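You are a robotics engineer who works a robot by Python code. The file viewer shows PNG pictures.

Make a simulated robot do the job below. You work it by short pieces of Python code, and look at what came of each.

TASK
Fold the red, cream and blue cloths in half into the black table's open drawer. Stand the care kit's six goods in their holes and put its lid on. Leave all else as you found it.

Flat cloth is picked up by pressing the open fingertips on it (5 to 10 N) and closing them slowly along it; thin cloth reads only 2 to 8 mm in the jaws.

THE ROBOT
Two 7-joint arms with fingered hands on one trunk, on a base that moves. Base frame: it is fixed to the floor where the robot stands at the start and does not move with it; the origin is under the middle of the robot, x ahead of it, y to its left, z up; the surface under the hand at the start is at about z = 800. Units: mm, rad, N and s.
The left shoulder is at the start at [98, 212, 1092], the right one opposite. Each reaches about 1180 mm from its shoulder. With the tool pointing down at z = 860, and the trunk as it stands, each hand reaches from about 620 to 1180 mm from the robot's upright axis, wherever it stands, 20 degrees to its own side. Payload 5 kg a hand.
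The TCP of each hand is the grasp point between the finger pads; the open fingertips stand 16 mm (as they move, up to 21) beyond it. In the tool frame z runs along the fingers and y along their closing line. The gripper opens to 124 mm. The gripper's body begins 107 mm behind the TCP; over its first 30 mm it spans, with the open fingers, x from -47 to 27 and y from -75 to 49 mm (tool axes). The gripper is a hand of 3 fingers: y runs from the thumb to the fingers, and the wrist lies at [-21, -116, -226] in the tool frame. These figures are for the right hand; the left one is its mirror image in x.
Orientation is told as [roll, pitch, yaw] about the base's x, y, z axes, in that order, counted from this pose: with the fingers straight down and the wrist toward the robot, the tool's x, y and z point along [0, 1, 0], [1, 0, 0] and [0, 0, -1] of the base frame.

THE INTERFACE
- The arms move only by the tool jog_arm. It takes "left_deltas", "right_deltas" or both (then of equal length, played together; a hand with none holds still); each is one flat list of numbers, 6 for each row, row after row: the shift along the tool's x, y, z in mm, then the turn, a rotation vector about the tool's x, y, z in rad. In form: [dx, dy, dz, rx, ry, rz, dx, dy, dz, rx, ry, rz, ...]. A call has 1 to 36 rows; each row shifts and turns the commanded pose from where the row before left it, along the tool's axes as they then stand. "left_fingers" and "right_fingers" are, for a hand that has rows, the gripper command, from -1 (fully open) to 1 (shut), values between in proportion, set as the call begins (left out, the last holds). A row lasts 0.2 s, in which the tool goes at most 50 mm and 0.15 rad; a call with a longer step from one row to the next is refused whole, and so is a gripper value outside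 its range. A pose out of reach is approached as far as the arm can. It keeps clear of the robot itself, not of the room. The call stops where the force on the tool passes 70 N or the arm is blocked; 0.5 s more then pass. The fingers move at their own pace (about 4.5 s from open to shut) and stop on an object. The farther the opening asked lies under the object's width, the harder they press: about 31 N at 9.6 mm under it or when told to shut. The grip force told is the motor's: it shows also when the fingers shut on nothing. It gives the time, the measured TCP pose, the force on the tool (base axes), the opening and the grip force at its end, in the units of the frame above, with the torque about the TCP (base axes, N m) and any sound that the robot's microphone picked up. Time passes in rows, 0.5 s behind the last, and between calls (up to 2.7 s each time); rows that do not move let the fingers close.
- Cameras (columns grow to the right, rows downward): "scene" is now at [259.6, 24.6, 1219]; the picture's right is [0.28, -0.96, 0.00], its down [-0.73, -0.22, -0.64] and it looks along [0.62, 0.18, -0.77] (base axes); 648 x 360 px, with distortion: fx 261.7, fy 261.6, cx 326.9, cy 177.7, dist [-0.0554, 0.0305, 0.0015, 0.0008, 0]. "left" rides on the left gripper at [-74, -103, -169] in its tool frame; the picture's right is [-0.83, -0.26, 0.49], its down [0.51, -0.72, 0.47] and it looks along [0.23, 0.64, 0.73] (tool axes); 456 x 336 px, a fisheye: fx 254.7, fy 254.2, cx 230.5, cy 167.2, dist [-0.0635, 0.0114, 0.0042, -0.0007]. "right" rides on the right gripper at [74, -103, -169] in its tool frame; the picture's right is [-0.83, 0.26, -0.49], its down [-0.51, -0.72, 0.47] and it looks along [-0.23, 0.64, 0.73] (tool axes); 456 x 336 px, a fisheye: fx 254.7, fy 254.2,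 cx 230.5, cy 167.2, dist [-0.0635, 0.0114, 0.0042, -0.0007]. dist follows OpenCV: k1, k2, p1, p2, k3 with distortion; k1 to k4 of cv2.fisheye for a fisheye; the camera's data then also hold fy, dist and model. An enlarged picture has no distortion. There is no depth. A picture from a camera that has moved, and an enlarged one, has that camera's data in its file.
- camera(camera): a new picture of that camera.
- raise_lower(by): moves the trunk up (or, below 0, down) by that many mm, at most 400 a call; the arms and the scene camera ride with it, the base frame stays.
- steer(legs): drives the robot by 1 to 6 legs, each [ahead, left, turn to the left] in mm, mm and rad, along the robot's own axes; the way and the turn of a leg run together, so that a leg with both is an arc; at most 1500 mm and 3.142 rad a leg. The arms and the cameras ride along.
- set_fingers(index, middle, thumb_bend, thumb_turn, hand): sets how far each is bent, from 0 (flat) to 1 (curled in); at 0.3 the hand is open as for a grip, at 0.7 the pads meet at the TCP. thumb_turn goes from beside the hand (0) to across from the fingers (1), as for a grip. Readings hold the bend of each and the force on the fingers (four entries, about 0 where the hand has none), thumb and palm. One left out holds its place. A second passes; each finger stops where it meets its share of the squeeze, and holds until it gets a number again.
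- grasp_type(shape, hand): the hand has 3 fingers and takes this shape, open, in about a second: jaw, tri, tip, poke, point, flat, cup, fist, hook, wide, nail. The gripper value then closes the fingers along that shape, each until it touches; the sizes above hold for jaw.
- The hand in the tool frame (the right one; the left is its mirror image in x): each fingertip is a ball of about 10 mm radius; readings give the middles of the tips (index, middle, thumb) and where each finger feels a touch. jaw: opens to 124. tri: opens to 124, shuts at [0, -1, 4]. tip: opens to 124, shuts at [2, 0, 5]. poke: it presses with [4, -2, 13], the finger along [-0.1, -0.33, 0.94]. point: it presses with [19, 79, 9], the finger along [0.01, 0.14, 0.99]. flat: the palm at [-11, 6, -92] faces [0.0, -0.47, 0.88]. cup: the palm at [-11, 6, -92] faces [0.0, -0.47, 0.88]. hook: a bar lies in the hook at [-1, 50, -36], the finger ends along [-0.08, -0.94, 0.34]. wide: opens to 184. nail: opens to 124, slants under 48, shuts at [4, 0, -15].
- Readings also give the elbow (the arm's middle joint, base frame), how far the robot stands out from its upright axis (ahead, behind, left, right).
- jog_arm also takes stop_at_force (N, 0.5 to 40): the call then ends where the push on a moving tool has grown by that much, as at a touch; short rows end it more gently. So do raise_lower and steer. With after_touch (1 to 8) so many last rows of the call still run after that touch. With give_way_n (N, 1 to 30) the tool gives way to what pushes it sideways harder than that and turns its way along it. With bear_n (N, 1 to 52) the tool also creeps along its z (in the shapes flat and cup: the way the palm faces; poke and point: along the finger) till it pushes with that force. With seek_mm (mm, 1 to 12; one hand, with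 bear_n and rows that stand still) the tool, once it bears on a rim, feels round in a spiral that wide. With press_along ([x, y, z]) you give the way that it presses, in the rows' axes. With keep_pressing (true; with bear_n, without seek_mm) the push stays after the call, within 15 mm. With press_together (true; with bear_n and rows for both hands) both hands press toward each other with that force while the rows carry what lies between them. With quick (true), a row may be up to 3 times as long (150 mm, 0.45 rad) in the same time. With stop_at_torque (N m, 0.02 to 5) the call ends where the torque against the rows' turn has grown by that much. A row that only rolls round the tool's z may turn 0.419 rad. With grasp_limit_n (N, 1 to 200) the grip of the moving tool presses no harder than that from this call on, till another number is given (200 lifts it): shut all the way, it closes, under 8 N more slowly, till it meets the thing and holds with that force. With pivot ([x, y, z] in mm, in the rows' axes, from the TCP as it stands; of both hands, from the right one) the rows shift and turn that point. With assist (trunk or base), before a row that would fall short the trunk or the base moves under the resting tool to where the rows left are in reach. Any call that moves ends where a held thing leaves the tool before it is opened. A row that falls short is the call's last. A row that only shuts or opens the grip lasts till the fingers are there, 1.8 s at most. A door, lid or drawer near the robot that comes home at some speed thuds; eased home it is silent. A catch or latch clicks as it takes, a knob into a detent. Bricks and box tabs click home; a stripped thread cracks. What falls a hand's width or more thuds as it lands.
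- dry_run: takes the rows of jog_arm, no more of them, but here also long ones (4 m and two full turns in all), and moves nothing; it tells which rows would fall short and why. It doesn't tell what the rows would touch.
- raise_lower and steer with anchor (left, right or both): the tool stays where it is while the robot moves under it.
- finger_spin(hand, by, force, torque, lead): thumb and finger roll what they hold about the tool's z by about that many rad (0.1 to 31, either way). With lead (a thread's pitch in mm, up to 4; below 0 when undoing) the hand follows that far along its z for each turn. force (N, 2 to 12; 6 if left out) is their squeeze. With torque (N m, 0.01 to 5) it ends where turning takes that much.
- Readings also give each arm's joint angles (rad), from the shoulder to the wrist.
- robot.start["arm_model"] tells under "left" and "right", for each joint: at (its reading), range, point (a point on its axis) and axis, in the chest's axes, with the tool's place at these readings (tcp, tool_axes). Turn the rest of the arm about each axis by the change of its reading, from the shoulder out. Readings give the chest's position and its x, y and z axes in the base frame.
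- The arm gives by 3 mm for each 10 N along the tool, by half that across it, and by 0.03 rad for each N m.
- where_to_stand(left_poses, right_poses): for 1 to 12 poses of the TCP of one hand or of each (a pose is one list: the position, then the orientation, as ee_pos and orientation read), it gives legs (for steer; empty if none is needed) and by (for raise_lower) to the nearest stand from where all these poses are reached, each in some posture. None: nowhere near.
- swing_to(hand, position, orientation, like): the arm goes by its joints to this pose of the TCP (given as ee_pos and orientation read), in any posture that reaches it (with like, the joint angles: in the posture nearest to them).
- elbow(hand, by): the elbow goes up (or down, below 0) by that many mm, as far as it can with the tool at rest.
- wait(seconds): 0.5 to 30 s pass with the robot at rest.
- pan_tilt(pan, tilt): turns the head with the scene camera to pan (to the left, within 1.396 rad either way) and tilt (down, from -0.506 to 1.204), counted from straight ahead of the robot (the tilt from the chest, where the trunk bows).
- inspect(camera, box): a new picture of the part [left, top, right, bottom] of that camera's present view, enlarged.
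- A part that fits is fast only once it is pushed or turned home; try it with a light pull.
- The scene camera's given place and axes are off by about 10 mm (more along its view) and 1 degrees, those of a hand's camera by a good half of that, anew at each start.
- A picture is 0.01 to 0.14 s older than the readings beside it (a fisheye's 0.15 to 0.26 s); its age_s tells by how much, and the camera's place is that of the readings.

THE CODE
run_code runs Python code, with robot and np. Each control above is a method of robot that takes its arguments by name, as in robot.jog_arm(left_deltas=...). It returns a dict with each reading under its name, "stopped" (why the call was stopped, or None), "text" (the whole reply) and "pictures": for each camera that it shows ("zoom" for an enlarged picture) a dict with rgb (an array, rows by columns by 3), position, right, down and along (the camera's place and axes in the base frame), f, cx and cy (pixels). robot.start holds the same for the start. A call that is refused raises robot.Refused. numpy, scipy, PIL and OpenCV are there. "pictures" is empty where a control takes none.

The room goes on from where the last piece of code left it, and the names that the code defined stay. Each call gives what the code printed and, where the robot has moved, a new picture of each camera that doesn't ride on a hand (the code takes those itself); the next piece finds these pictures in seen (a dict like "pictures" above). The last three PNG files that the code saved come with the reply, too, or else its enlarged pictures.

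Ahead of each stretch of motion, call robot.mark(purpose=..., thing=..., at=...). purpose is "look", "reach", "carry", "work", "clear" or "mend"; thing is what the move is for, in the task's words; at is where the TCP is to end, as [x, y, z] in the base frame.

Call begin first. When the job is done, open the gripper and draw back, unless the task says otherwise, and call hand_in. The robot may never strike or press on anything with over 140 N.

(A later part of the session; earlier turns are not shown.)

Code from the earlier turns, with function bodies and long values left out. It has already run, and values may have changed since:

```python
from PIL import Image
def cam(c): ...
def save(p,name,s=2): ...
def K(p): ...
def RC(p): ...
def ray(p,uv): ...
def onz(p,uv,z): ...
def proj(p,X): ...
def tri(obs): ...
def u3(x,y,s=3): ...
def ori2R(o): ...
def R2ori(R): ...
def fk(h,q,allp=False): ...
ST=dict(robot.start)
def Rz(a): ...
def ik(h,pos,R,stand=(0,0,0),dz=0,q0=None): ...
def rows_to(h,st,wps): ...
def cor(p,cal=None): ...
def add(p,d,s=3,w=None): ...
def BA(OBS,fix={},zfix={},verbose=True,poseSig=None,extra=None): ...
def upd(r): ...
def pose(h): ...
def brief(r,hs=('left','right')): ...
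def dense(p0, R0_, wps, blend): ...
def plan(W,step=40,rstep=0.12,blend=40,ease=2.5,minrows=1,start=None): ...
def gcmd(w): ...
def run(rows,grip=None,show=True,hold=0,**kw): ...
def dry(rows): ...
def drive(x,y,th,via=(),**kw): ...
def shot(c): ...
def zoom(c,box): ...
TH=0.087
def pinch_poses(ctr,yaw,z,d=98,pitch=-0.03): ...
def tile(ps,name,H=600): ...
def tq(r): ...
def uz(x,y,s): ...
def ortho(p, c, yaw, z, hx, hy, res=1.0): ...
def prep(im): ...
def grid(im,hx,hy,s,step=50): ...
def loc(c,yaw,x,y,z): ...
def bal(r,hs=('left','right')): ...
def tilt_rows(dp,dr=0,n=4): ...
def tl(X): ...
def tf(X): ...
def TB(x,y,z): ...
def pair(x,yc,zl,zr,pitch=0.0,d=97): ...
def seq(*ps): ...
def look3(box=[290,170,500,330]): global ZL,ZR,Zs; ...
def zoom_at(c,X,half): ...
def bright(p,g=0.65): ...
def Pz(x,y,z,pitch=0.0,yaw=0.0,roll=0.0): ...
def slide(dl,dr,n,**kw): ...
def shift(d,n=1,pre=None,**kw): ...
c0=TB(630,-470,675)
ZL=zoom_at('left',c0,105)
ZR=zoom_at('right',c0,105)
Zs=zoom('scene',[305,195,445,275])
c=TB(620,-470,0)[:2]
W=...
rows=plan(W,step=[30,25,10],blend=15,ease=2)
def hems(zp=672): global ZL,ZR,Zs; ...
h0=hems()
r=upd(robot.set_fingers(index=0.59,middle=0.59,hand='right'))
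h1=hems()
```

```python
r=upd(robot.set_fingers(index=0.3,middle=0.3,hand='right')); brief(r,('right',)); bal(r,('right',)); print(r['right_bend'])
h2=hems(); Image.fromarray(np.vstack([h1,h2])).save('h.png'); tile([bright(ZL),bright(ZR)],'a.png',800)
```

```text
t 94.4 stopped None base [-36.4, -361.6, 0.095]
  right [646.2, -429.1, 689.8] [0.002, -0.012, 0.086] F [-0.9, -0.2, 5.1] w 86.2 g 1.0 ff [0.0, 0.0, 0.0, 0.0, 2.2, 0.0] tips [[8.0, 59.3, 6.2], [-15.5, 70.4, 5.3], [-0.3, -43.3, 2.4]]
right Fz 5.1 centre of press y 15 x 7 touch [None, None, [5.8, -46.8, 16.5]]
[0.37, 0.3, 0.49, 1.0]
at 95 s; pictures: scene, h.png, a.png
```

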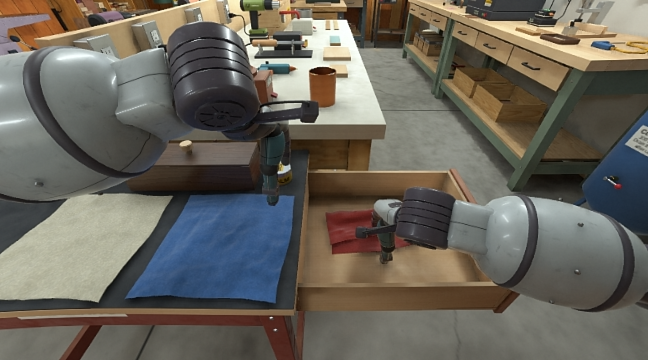

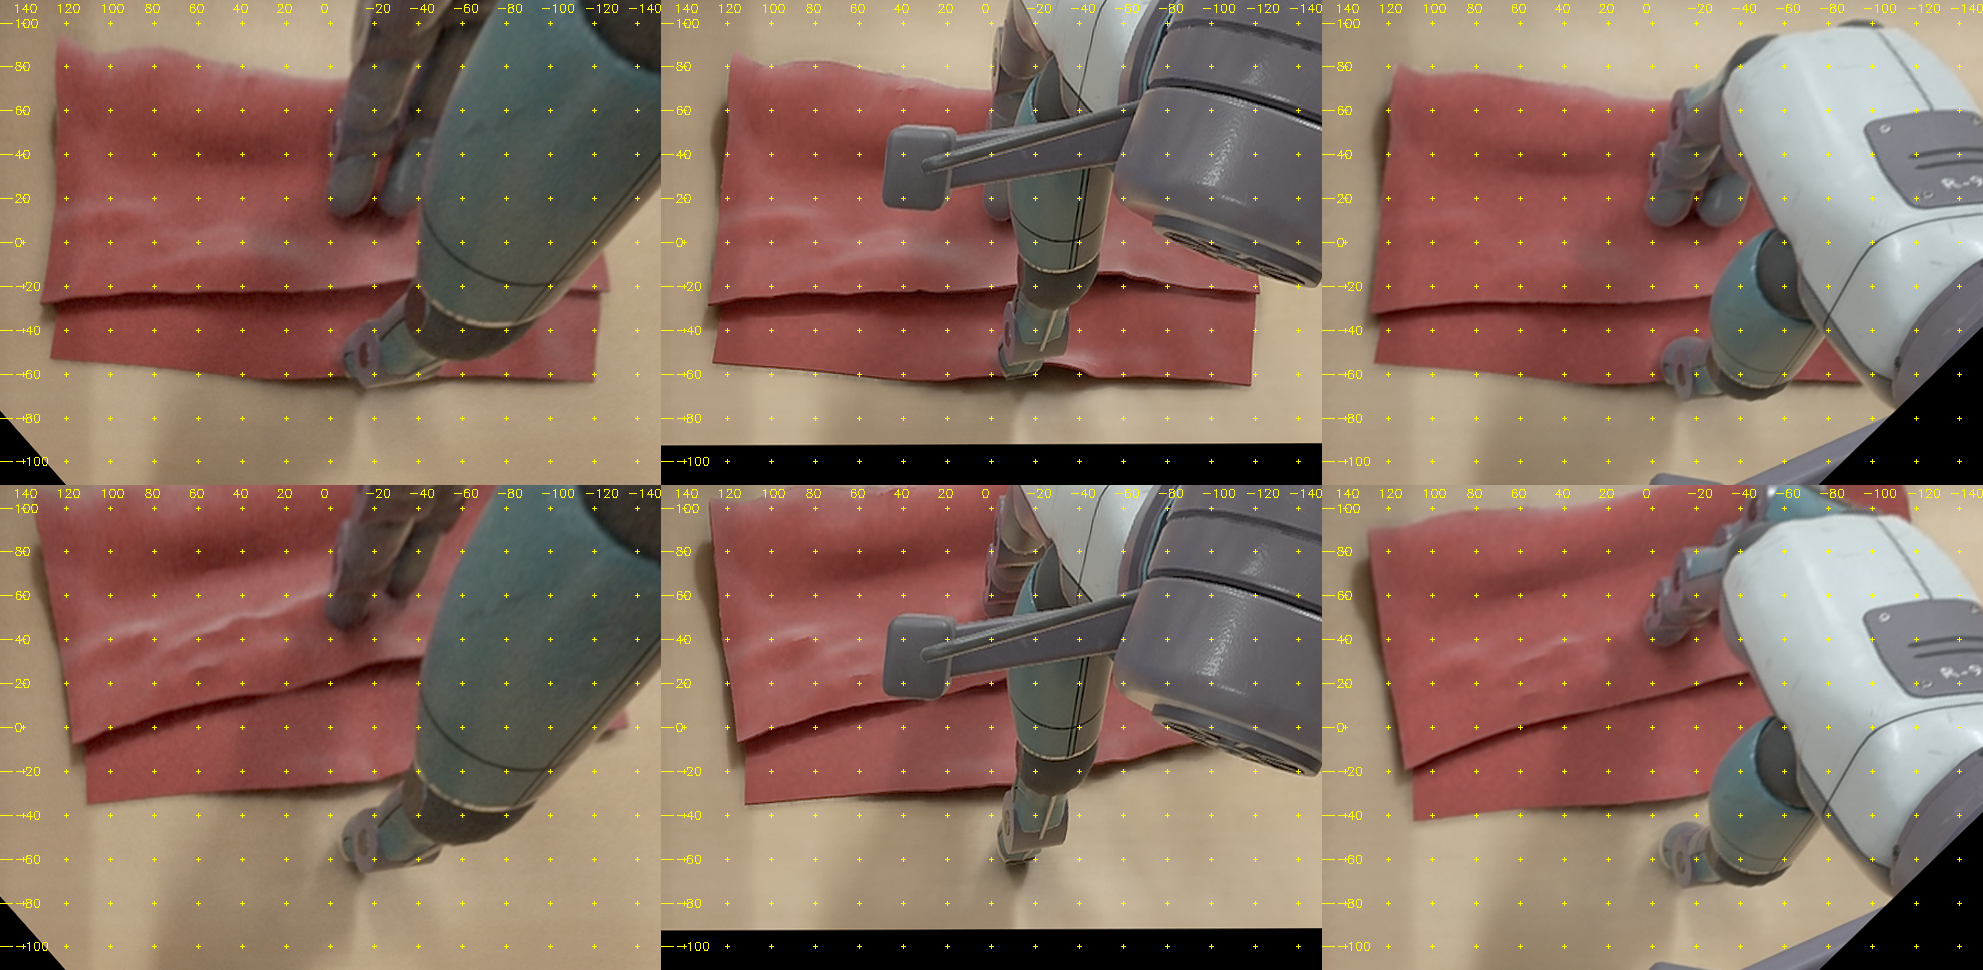

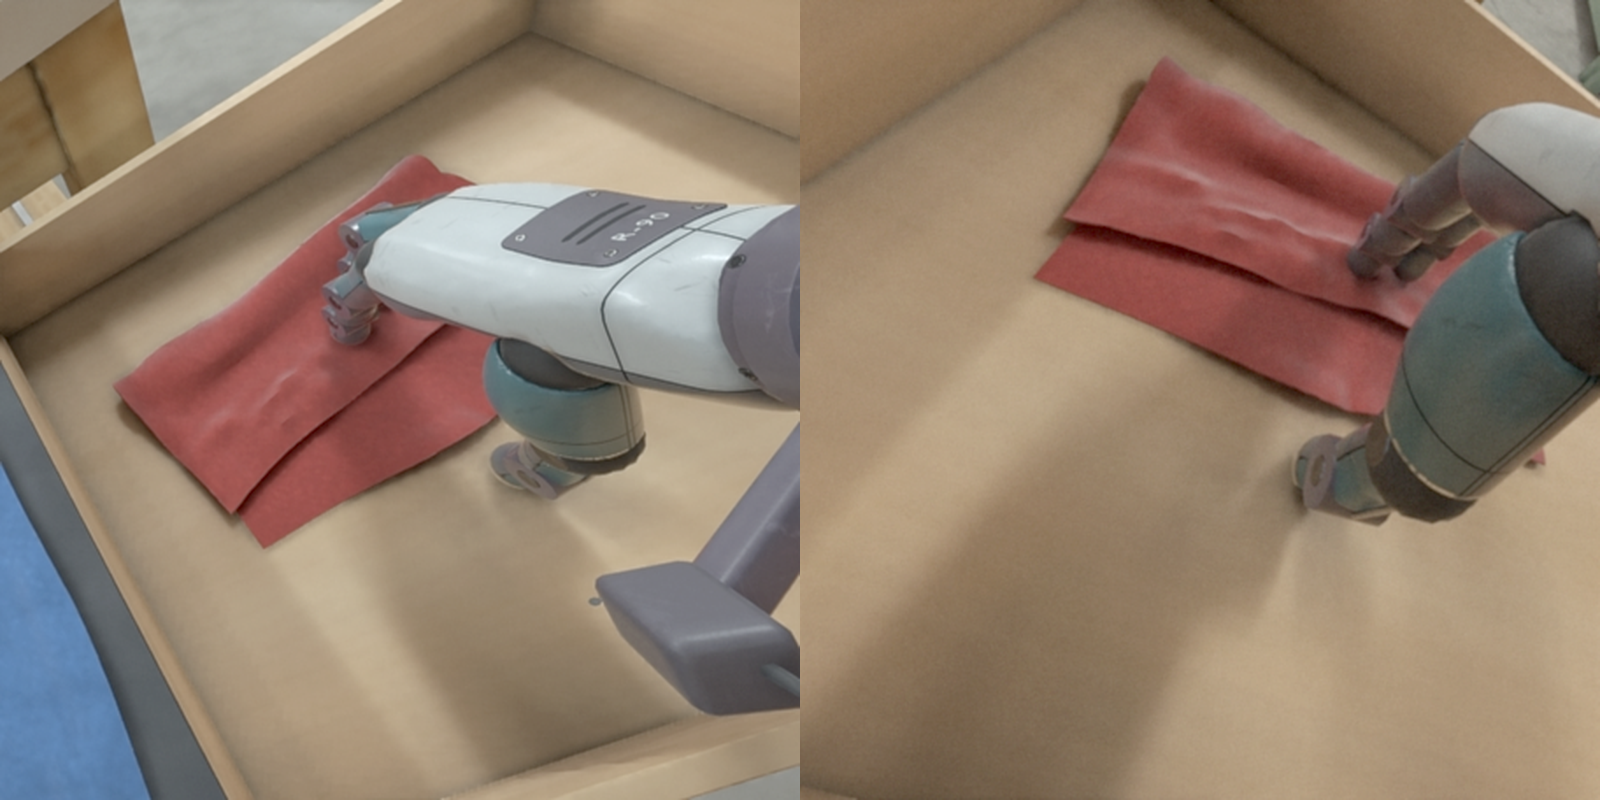

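```python
robot.mark(purpose="mend",thing="red cloth",at=[float(x) for x in TB(645,-388,745)])
W={'left':[Pz(602,-262,902),Pz(625,-375,860,0,0.06),Pz(640,-385,750,0,0.12)],'right':[(pose('right')[0]+[0,0,30],pose('right')[1]),Pz(655,-566,750,0,0.1),Pz(664,-568,750,0,0.12)]}
rows=plan(W,step=[15,30,30],blend=25,ease=2); dry(rows)
r=run(rows,grip={'right':gcmd(78),'left':gcmd(72)})
def hems(zp=672,cx=640,cy=-470,yw=0.0,hx=130,sc=1.0):
    global ZL,ZR,Zs
    c0=TB(cx,cy,675)
    ZL=zoom_at('left',c0,125);ZR=zoom_at('right',c0,125);Zs=zoom('scene',[295,185,475,285])
    return np.hstack([grid(bright({'rgb':ortho(p,c0[:2],TH+yw,zp,hx,160,res=0.5)}),hx,160,sc,step=20) for p in (ZR,Zs,ZL)])
h0=hems(yw=0.12); Image.fromarray(h0).save('h.png'); tile([bright(ZL),bright(ZR)],'a.png',800)
```

```text
12 rows: every row is in reach
t 97.6 stopped None base [-36.5, -361.6, 0.095]
  left [671.5, -327.9, 749.8] [-0.002, 0.003, 0.202] F [0.0, 0.2, 0.1] w 70.7 g 0.1 ff [0.0, 0.0, 0.0, 0.0, 0.0, 0.0] tips [[-8.5, 45.8, 4.9], [15.1, 45.3, 5.2], [0.3, -45.6, 3.7]]
  right [710.5, -509.1, 747.2] [-0.003, 0.003, 0.204] F [-0.1, -0.1, -0.4] w 77.3 g 0.1 ff [0.0, 0.1, 0.0, 0.1, 0.0, 0.0] tips [[8.2, 49.1, 4.6], [-15.0, 49.0, 5.7], [0.2, -49.8, 3.3]]
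  > left joints allow a turn about the tool's z of: [4.363, -1.396]
  > right joints allow a turn about the tool's z of: [0.698, -3.84]
at 98 s; pictures: scene, h.png, a.png
```

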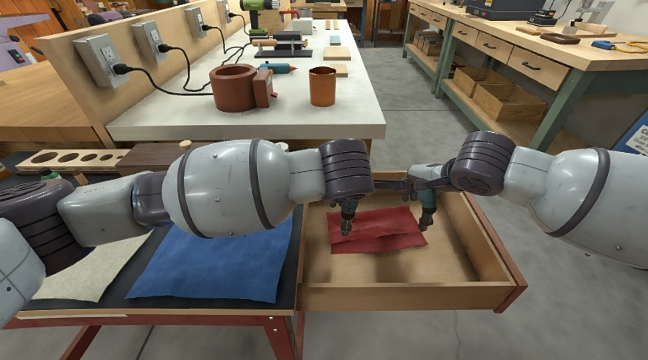

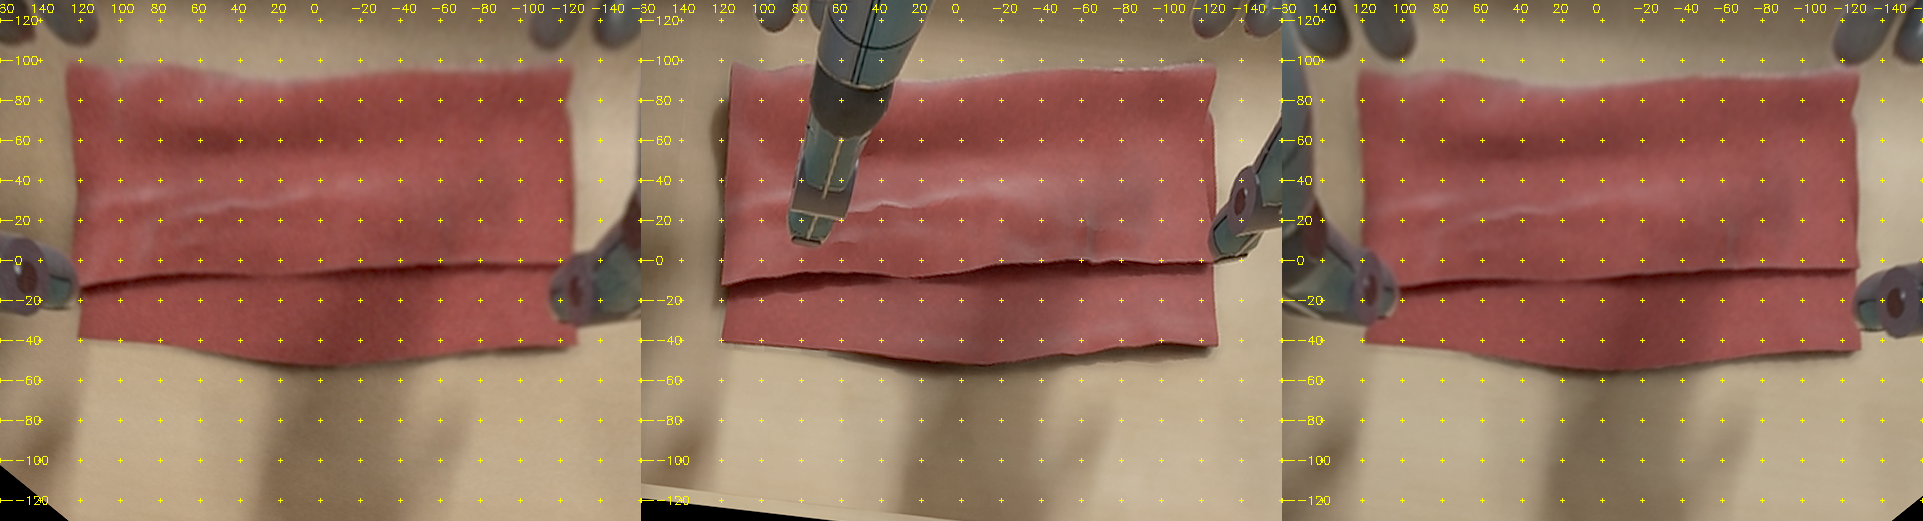

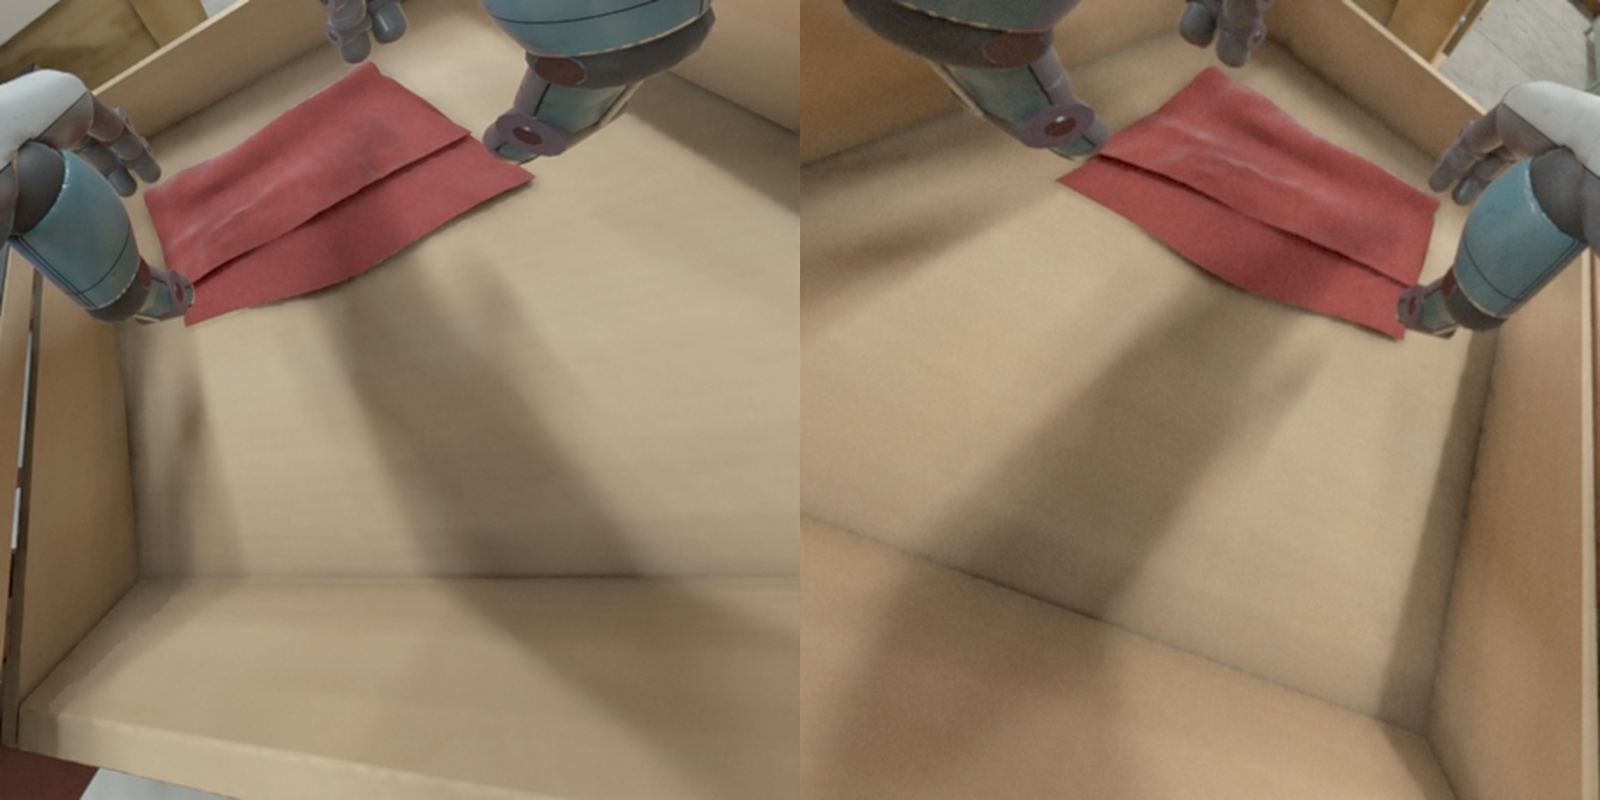

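```python
def CF(cx,cy,yw):
    c=TB(cx,cy,0)
    return lambda x,y,z,pitch=0.0,dy=0.0,roll=0.0:(loc(c,TH+yw,x,y,z),ori2R([roll,pitch,TH+yw+dy]))
def balance(hs,target=0,tol=22,f=6,n=5):
    for k in range(n):
        y=bal(ST,hs); dp={h:(0 if abs(y[h]-target)<tol else (-0.005 if y[h]>target else 0.005)) for h in hs}
        if all(v==0 for v in dp.values()): return True
        run({h:tilt_rows(dp[h],n=3) for h in hs},bear_n=f,show=False)
    bal(ST,hs); return False
F=CF(640,-470,0.12)
robot.mark(purpose="mend",thing="red cloth",at=[float(x) for x in F(17,84,688)[0]])
r=run(plan({'left':[F(17,84,693,-0.006)],'right':[F(16,-98,696,-0.012)]},step=12,ease=2),grip={'left':gcmd(62),'right':gcmd(62)},show=False)
r=run({'left':np.zeros((7,6)),'right':np.zeros((7,6))},bear_n=6)
balance(('left','right'),target=-15,tol=20)
h0=hems(yw=0.12); Image.fromarray(h0).save('h.png'); tile([bright(ZL),bright(ZR)],'a.png',800)
```

```text
t 101.5 stopped None base [-36.5, -361.6, 0.095]
  left [677.7, -326.2, 686.6] [0.005, -0.007, 0.211] F [1.2, 0.1, 5.6] w 62.2 g 0.0 ff [0.0, 0.0, 0.1, 0.1, 0.1, 0.0] tips [[-8.0, 39.7, 4.6], [14.4, 39.8, 3.8], [0.2, -42.4, 3.3]]
  right [714.2, -504.0, 690.5] [0.003, -0.011, 0.206] F [0.5, 0.2, 6.7] w 62.2 g 0.1 ff [0.1, 0.0, 0.0, 0.0, 0.1, 0.0] tips [[8.2, 39.9, 4.8], [-16.9, 41.5, 3.1], [0.2, -40.8, 3.1]]
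  > left joints allow a turn about the tool's z of: [4.363, -1.571]
  > right joints allow a turn about the tool's z of: [0.698, -3.84]
left Fz 5.6 centre of press y -17 x 3 touch [None, [15.7, 70.8, -41.5], None]
right Fz 6.7 centre of press y -32 x -3 touch [None, None, [5.8, -46.8, 16.5]]
at 101 s; pictures: scene, h.png, a.png
```

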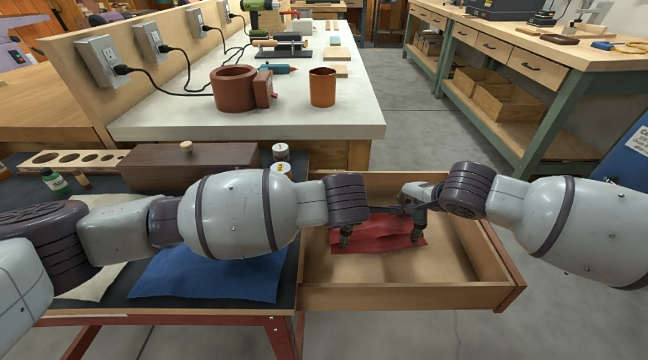

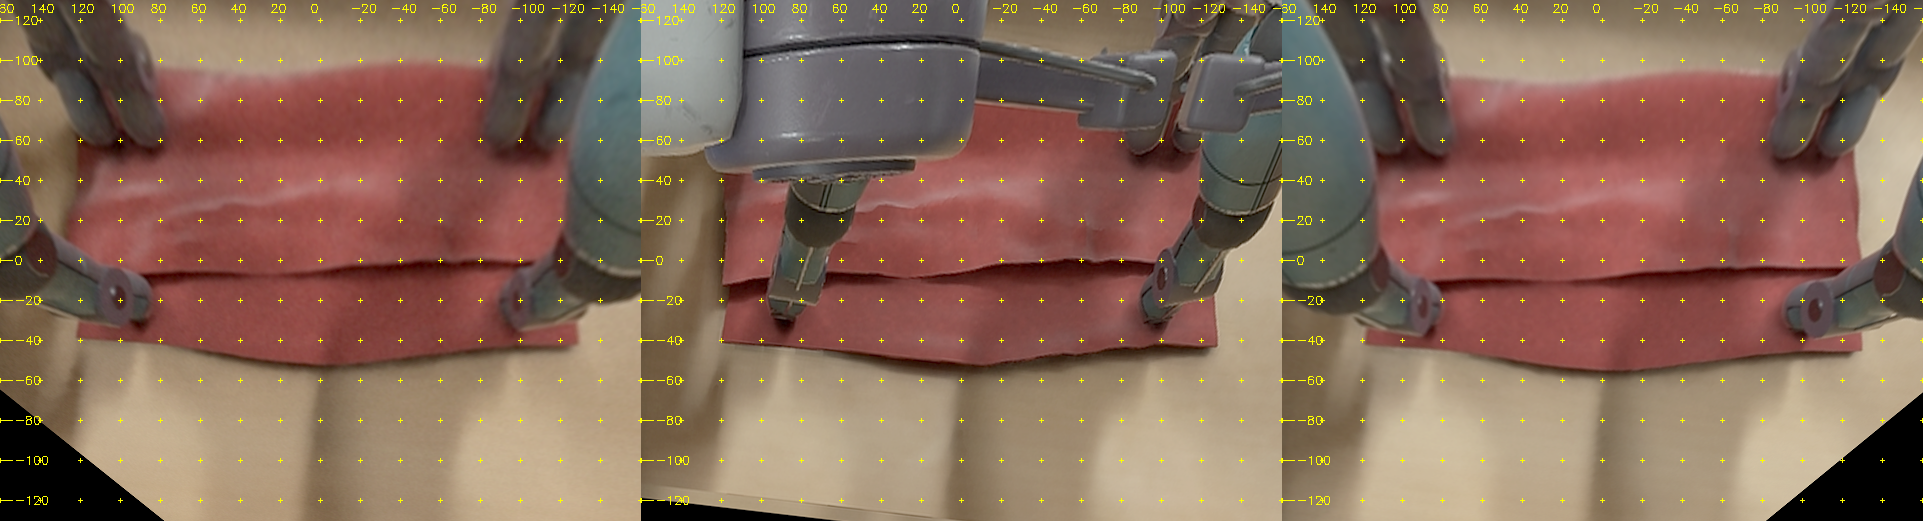

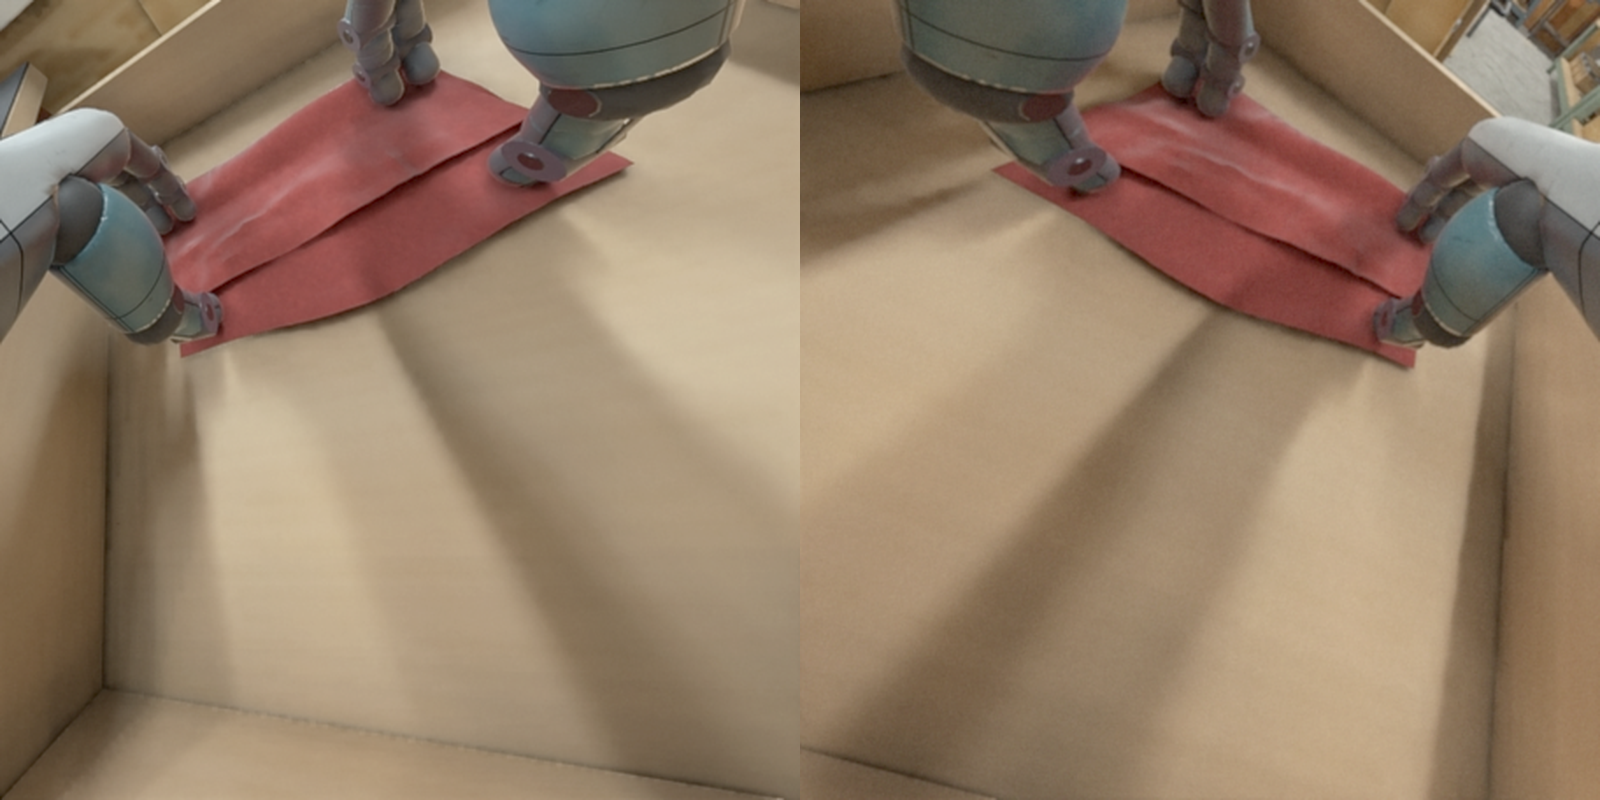

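```python
def upd(r):
    for k in list(ST):
        if k.endswith('_touch') or k.endswith('mean force'): del ST[k]
    for k,v in r.items():
        if k not in ('pictures',): ST[k]=v
    return r
r=run({'left':np.zeros((11,6)),'right':np.zeros((11,6))},grip={'left':gcmd(122),'right':gcmd(122)},bear_n=6); bal(r)
h1=hems(yw=0.12); Image.fromarray(np.vstack([h0,h1])).save('h.png'); tile([bright(ZL),bright(ZR)],'a.png',800)
```

```text
t 109.0 stopped None base [-36.5, -361.6, 0.095]
  left [677.2, -326.2, 684.5] [0.007, -0.023, 0.211] F [-0.4, -0.3, 6.1] w 121.4 g 0.0 ff [0.0, 0.0, 0.0, 0.0, 0.2, 0.0] tips [[-8.9, 72.0, 3.5], [16.2, 70.5, 3.5], [-0.2, -71.4, 1.7]]
  right [714.4, -504.9, 688.7] [0.0, -0.03, 0.203] F [-1.0, -0.2, 6.3] w 114.0 g 0.0 ff [0.0, 0.0, 0.1, 0.0, 0.0, 0.1] tips [[8.2, 70.0, 4.3], [-15.3, 70.2, 5.2], [-0.7, -70.9, 1.9]]
  > left joints allow a turn about the tool's z of: [4.363, -1.571]
  > right joints allow a turn about the tool's z of: [0.698, -3.84]
left Fz 6.1 centre of press y 70 x 21 touch None
right Fz 6.3 centre of press y 82 x -18 touch None
at 110 s; pictures: scene, h.png, a.png
```

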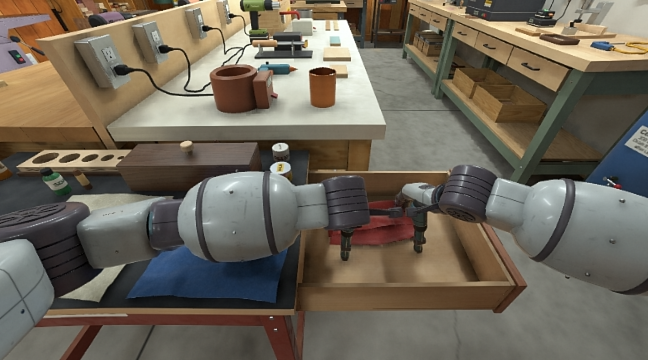

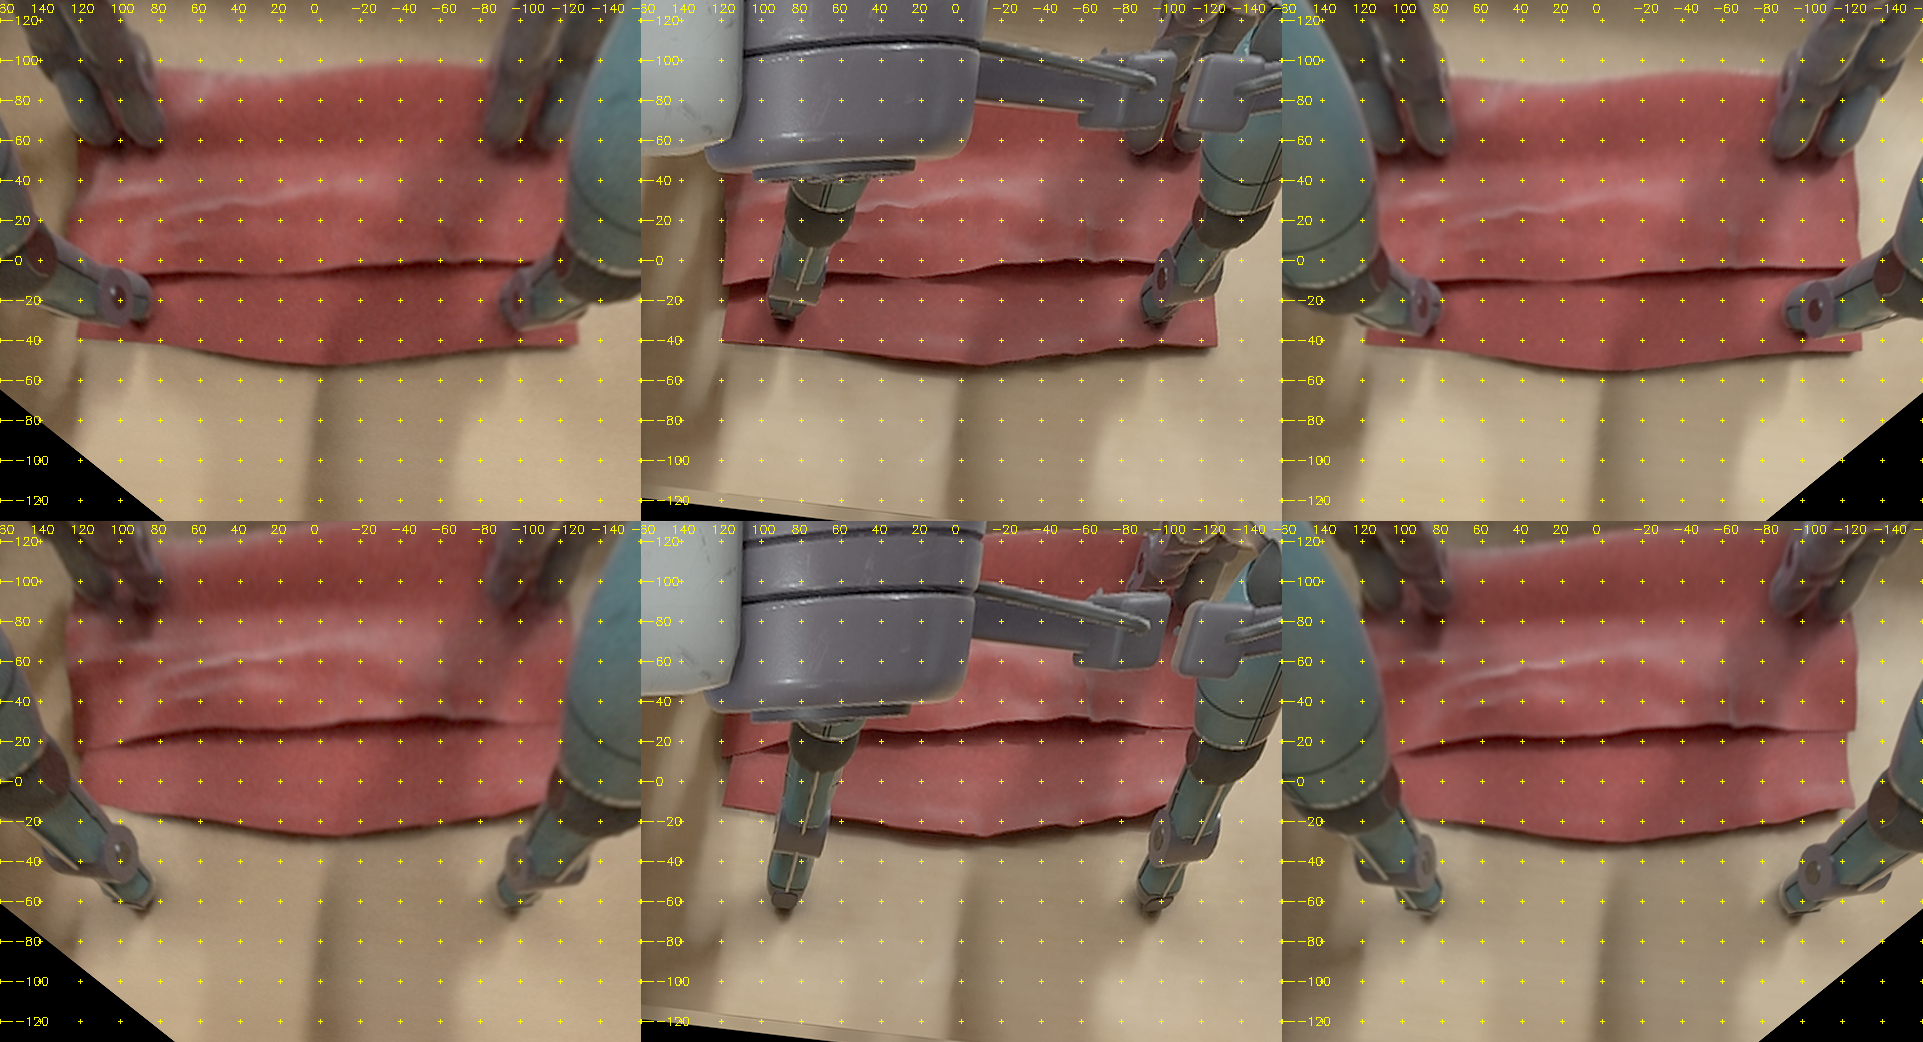

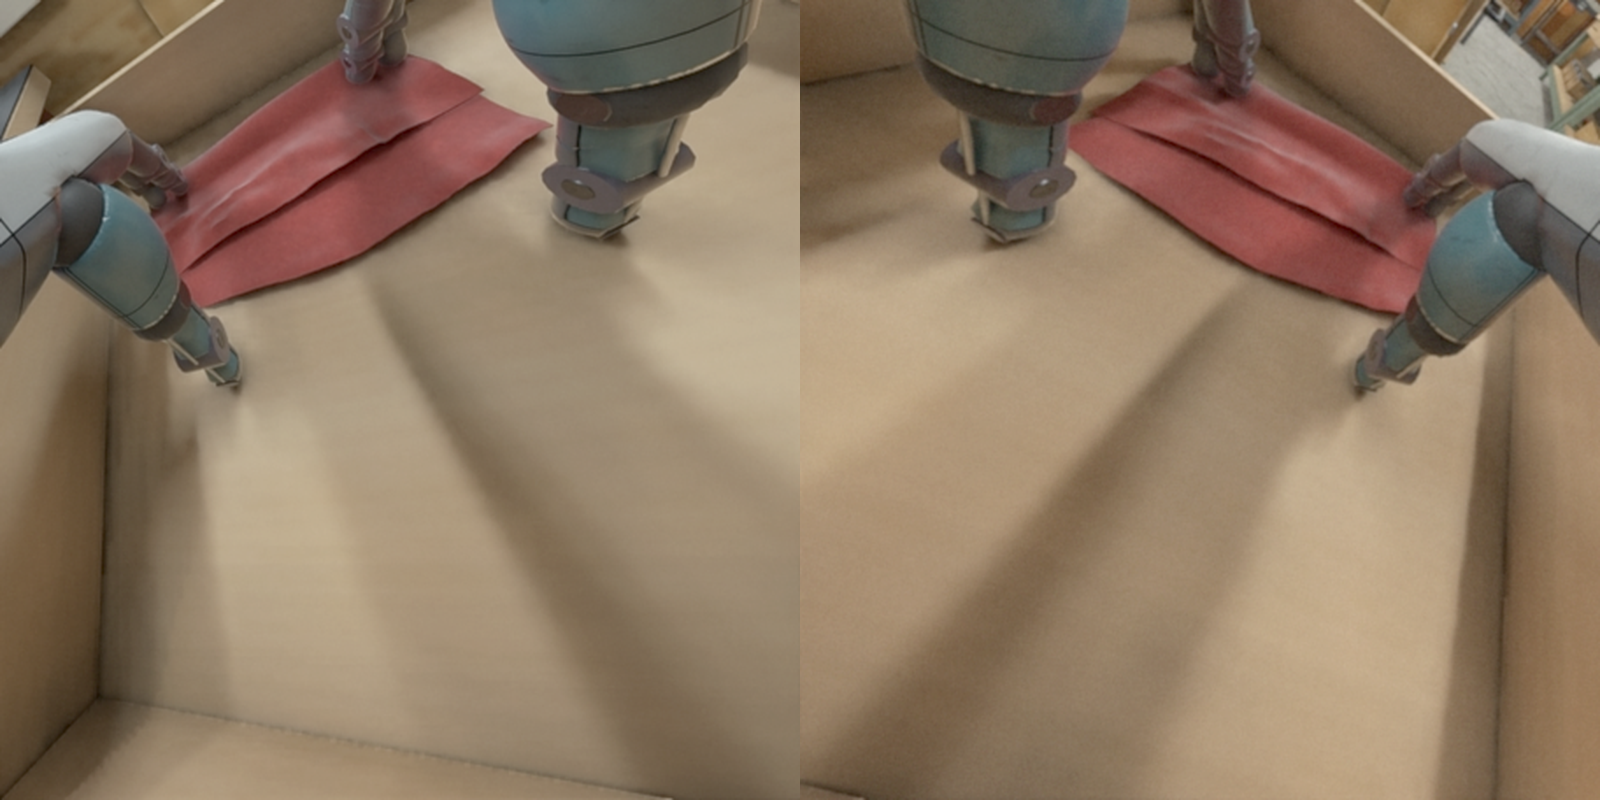

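```python
robot.mark(purpose="mend",thing="red cloth",at=[float(x) for x in F(-3,82,687)[0]])
W={'left':[(pose('left')[0]+[0,0,14],pose('left')[1]),F(-3,82,699,-0.04),F(-3,82,692,-0.04)],'right':[(pose('right')[0]+[0,0,14],pose('right')[1]),F(3,-98,702,-0.045),F(3,-98,695,-0.045)]}
rows=plan(W,step=7,blend=4,ease=1.5)
n=len(rows['left'])
r=run({h:v[:3] for h,v in rows.items()},show=False)
r=run({h:np.vstack([v[3:-2],np.zeros((max(0,13-(n-5)),6)),v[-2:]]) for h,v in rows.items()},grip={'left':gcmd(44),'right':gcmd(46)},show=False)
r=run({'left':np.zeros((7,6)),'right':np.zeros((7,6))},bear_n=6)
bal(r)
h0=hems(yw=0.12); Image.fromarray(h0).save('h.png'); tile([bright(ZL),bright(ZR)],'a.png',800)
```

```text
t 116.0 stopped None base [-36.5, -361.6, 0.095]
  left [659.1, -332.6, 687.0] [-0.002, -0.024, 0.211] F [-0.1, 0.4, 6.2] w 44.4 g 0.1 ff [0.0, 0.1, 0.1, 0.0, 5.7, 0.0] tips [[-7.9, 32.0, 5.2], [16.9, 32.0, 5.4], [-0.5, -32.7, 3.9]]
  right [701.6, -507.5, 690.4] [0.002, -0.024, 0.213] F [0.5, -0.6, 4.4] w 46.2 g 0.1 ff [0.1, 0.1, 0.0, 0.0, 2.0, 0.0] tips [[8.9, 32.3, 4.7], [-16.6, 33.0, 5.4], [0.3, -34.1, 3.2]]
  > left joints allow a turn about the tool's z of: [4.363, -0.698]
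  > right joints allow a turn about the tool's z of: [0.698, -3.84]
left Fz 6.2 centre of press y -37 x -1 touch [None, None, [-5.0, -36.4, 16.0]]
right Fz 4.4 centre of press y 5 x -8 touch [None, None, [4.9, -39.2, 15.8]]
at 116 s; pictures: scene, h.png, a.png
```

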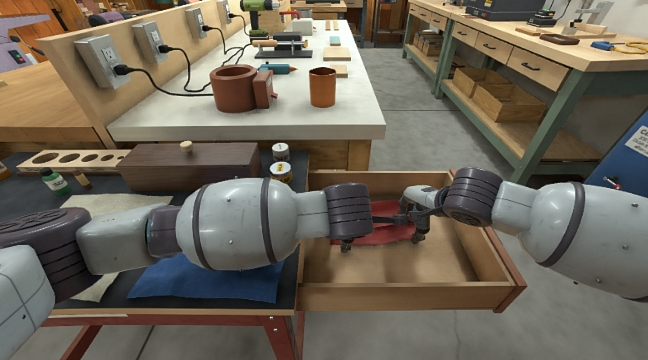

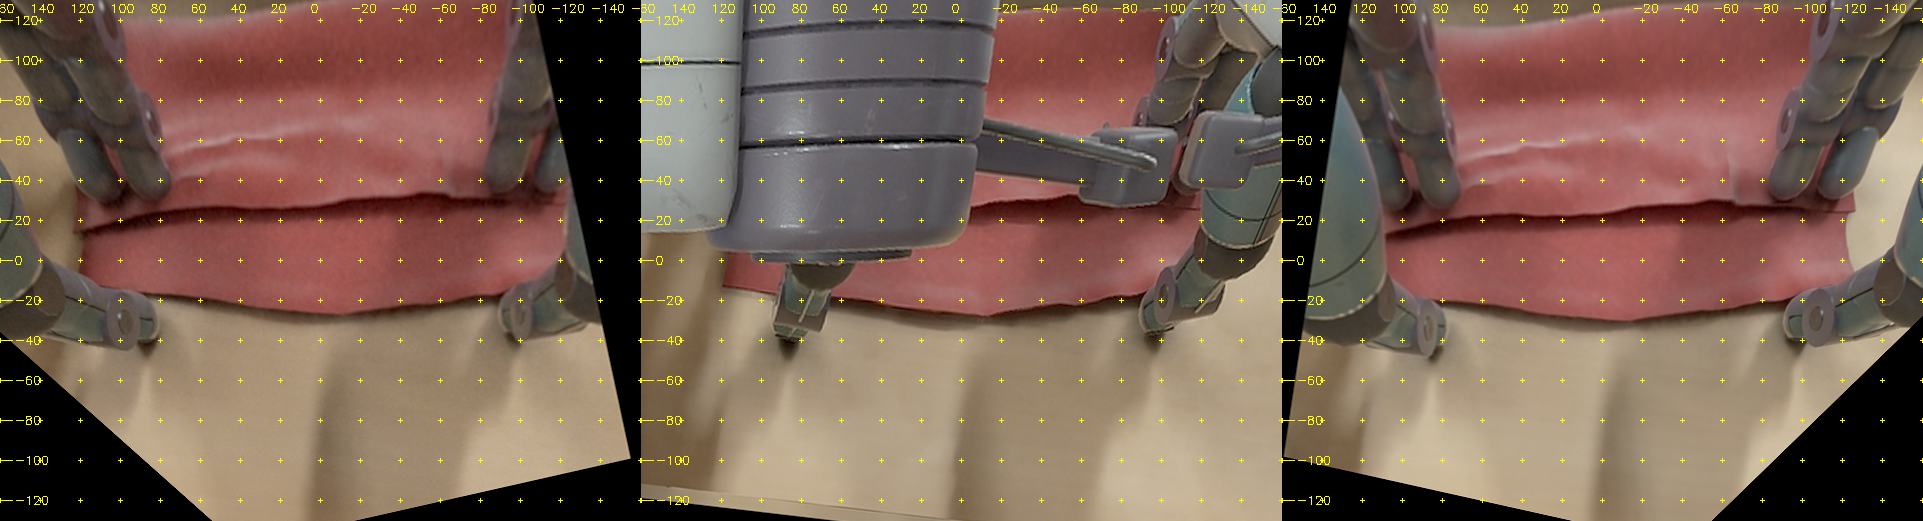

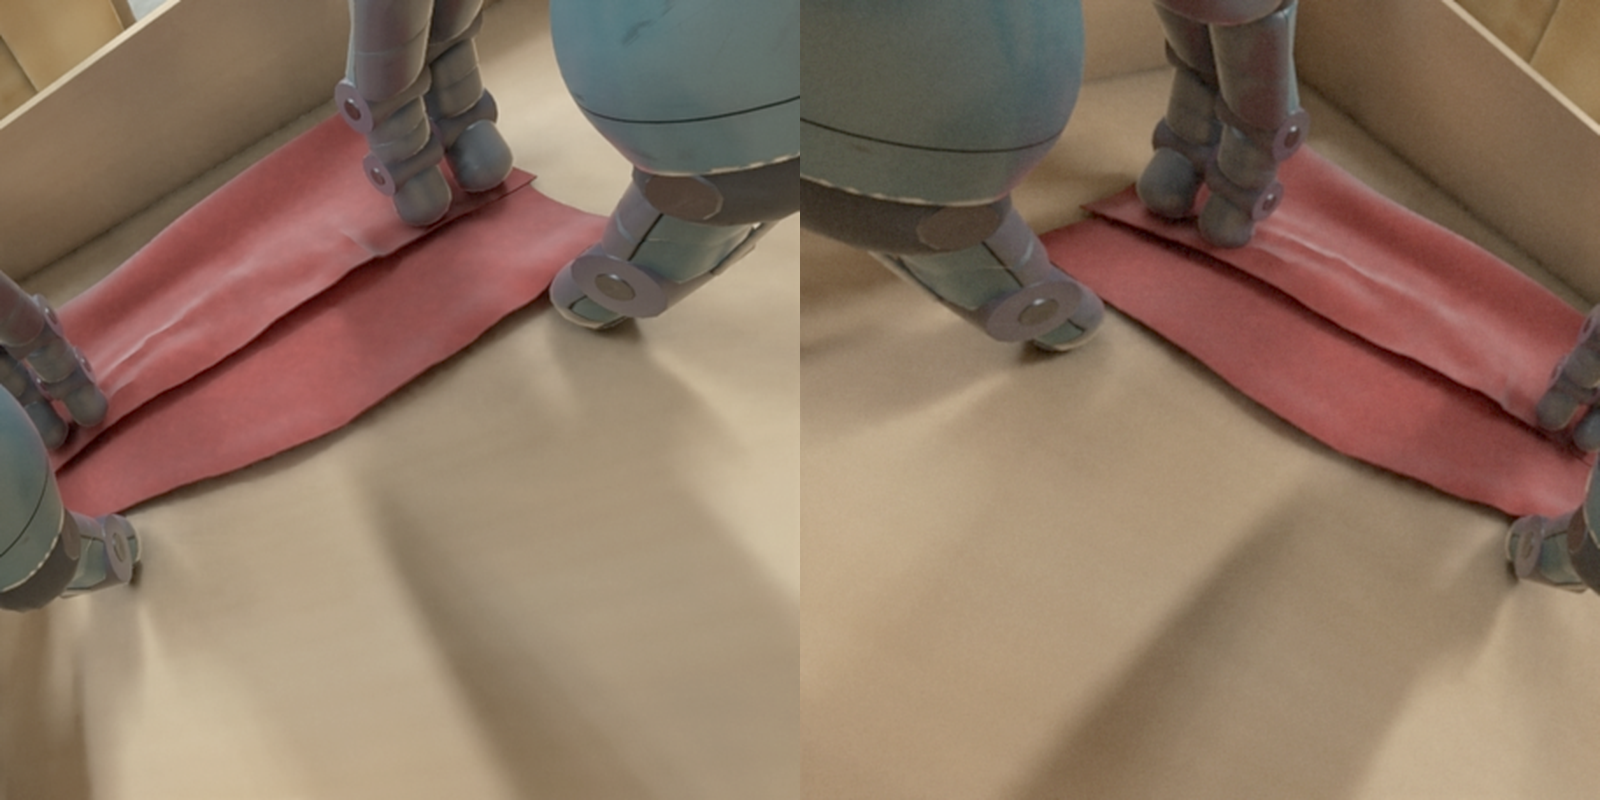

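```python
r=run({'left':tilt_rows(0.007,n=8),'right':tilt_rows(-0.003,n=8)},grip={'right':gcmd(18)},bear_n=6); bal(r)
def tips():
    a=zoom_at('left',pose('right')[0]-[0,0,5],42);b=zoom_at('right',pose('right')[0]-[0,0,5],55);c=zoom_at('left',pose('left')[0]-[0,0,5],55);d=zoom_at('right',pose('left')[0]-[0,0,5],42)
    tile([bright(c),bright(d),bright(a),bright(b)],'b.png',490)
h1=hems(yw=0.12); tile([bright(ZL),bright(ZR)],'a.png',800); tips()
```

```text
t 118.1 stopped None base [-36.5, -361.6, 0.095]
  left [659.3, -332.7, 687.1] [-0.005, -0.019, 0.211] F [-0.1, 0.6, 5.6] w 43.3 g 0.0 ff [0.0, 0.0, 0.0, 0.0, 4.4, 0.0] tips [[-7.9, 32.0, 5.2], [16.9, 32.0, 5.4], [-0.5, -32.7, 3.9]]
  right [702.0, -507.3, 688.0] [0.0, -0.035, 0.213] F [0.6, 0.0, 7.5] w 12.9 g 1.7 ff [0.0, 0.1, 0.0, 0.0, 4.1, 0.0] tips [[8.2, 12.3, 3.1], [-15.2, 11.2, 2.9], [-0.2, -9.4, 0.6]]
  > left joints allow a turn about the tool's z of: [4.363, -1.396]
  > right joints allow a turn about the tool's z of: [0.698, -3.84]
left Fz 5.6 centre of press y -26 x -3 touch [None, None, [-5.6, -36.6, 16.5]]
right Fz 7.5 centre of press y -1 x -3 touch [None, None, [4.7, -13.6, 14.3]]
at 118 s; pictures: scene, a.png, b.png
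```

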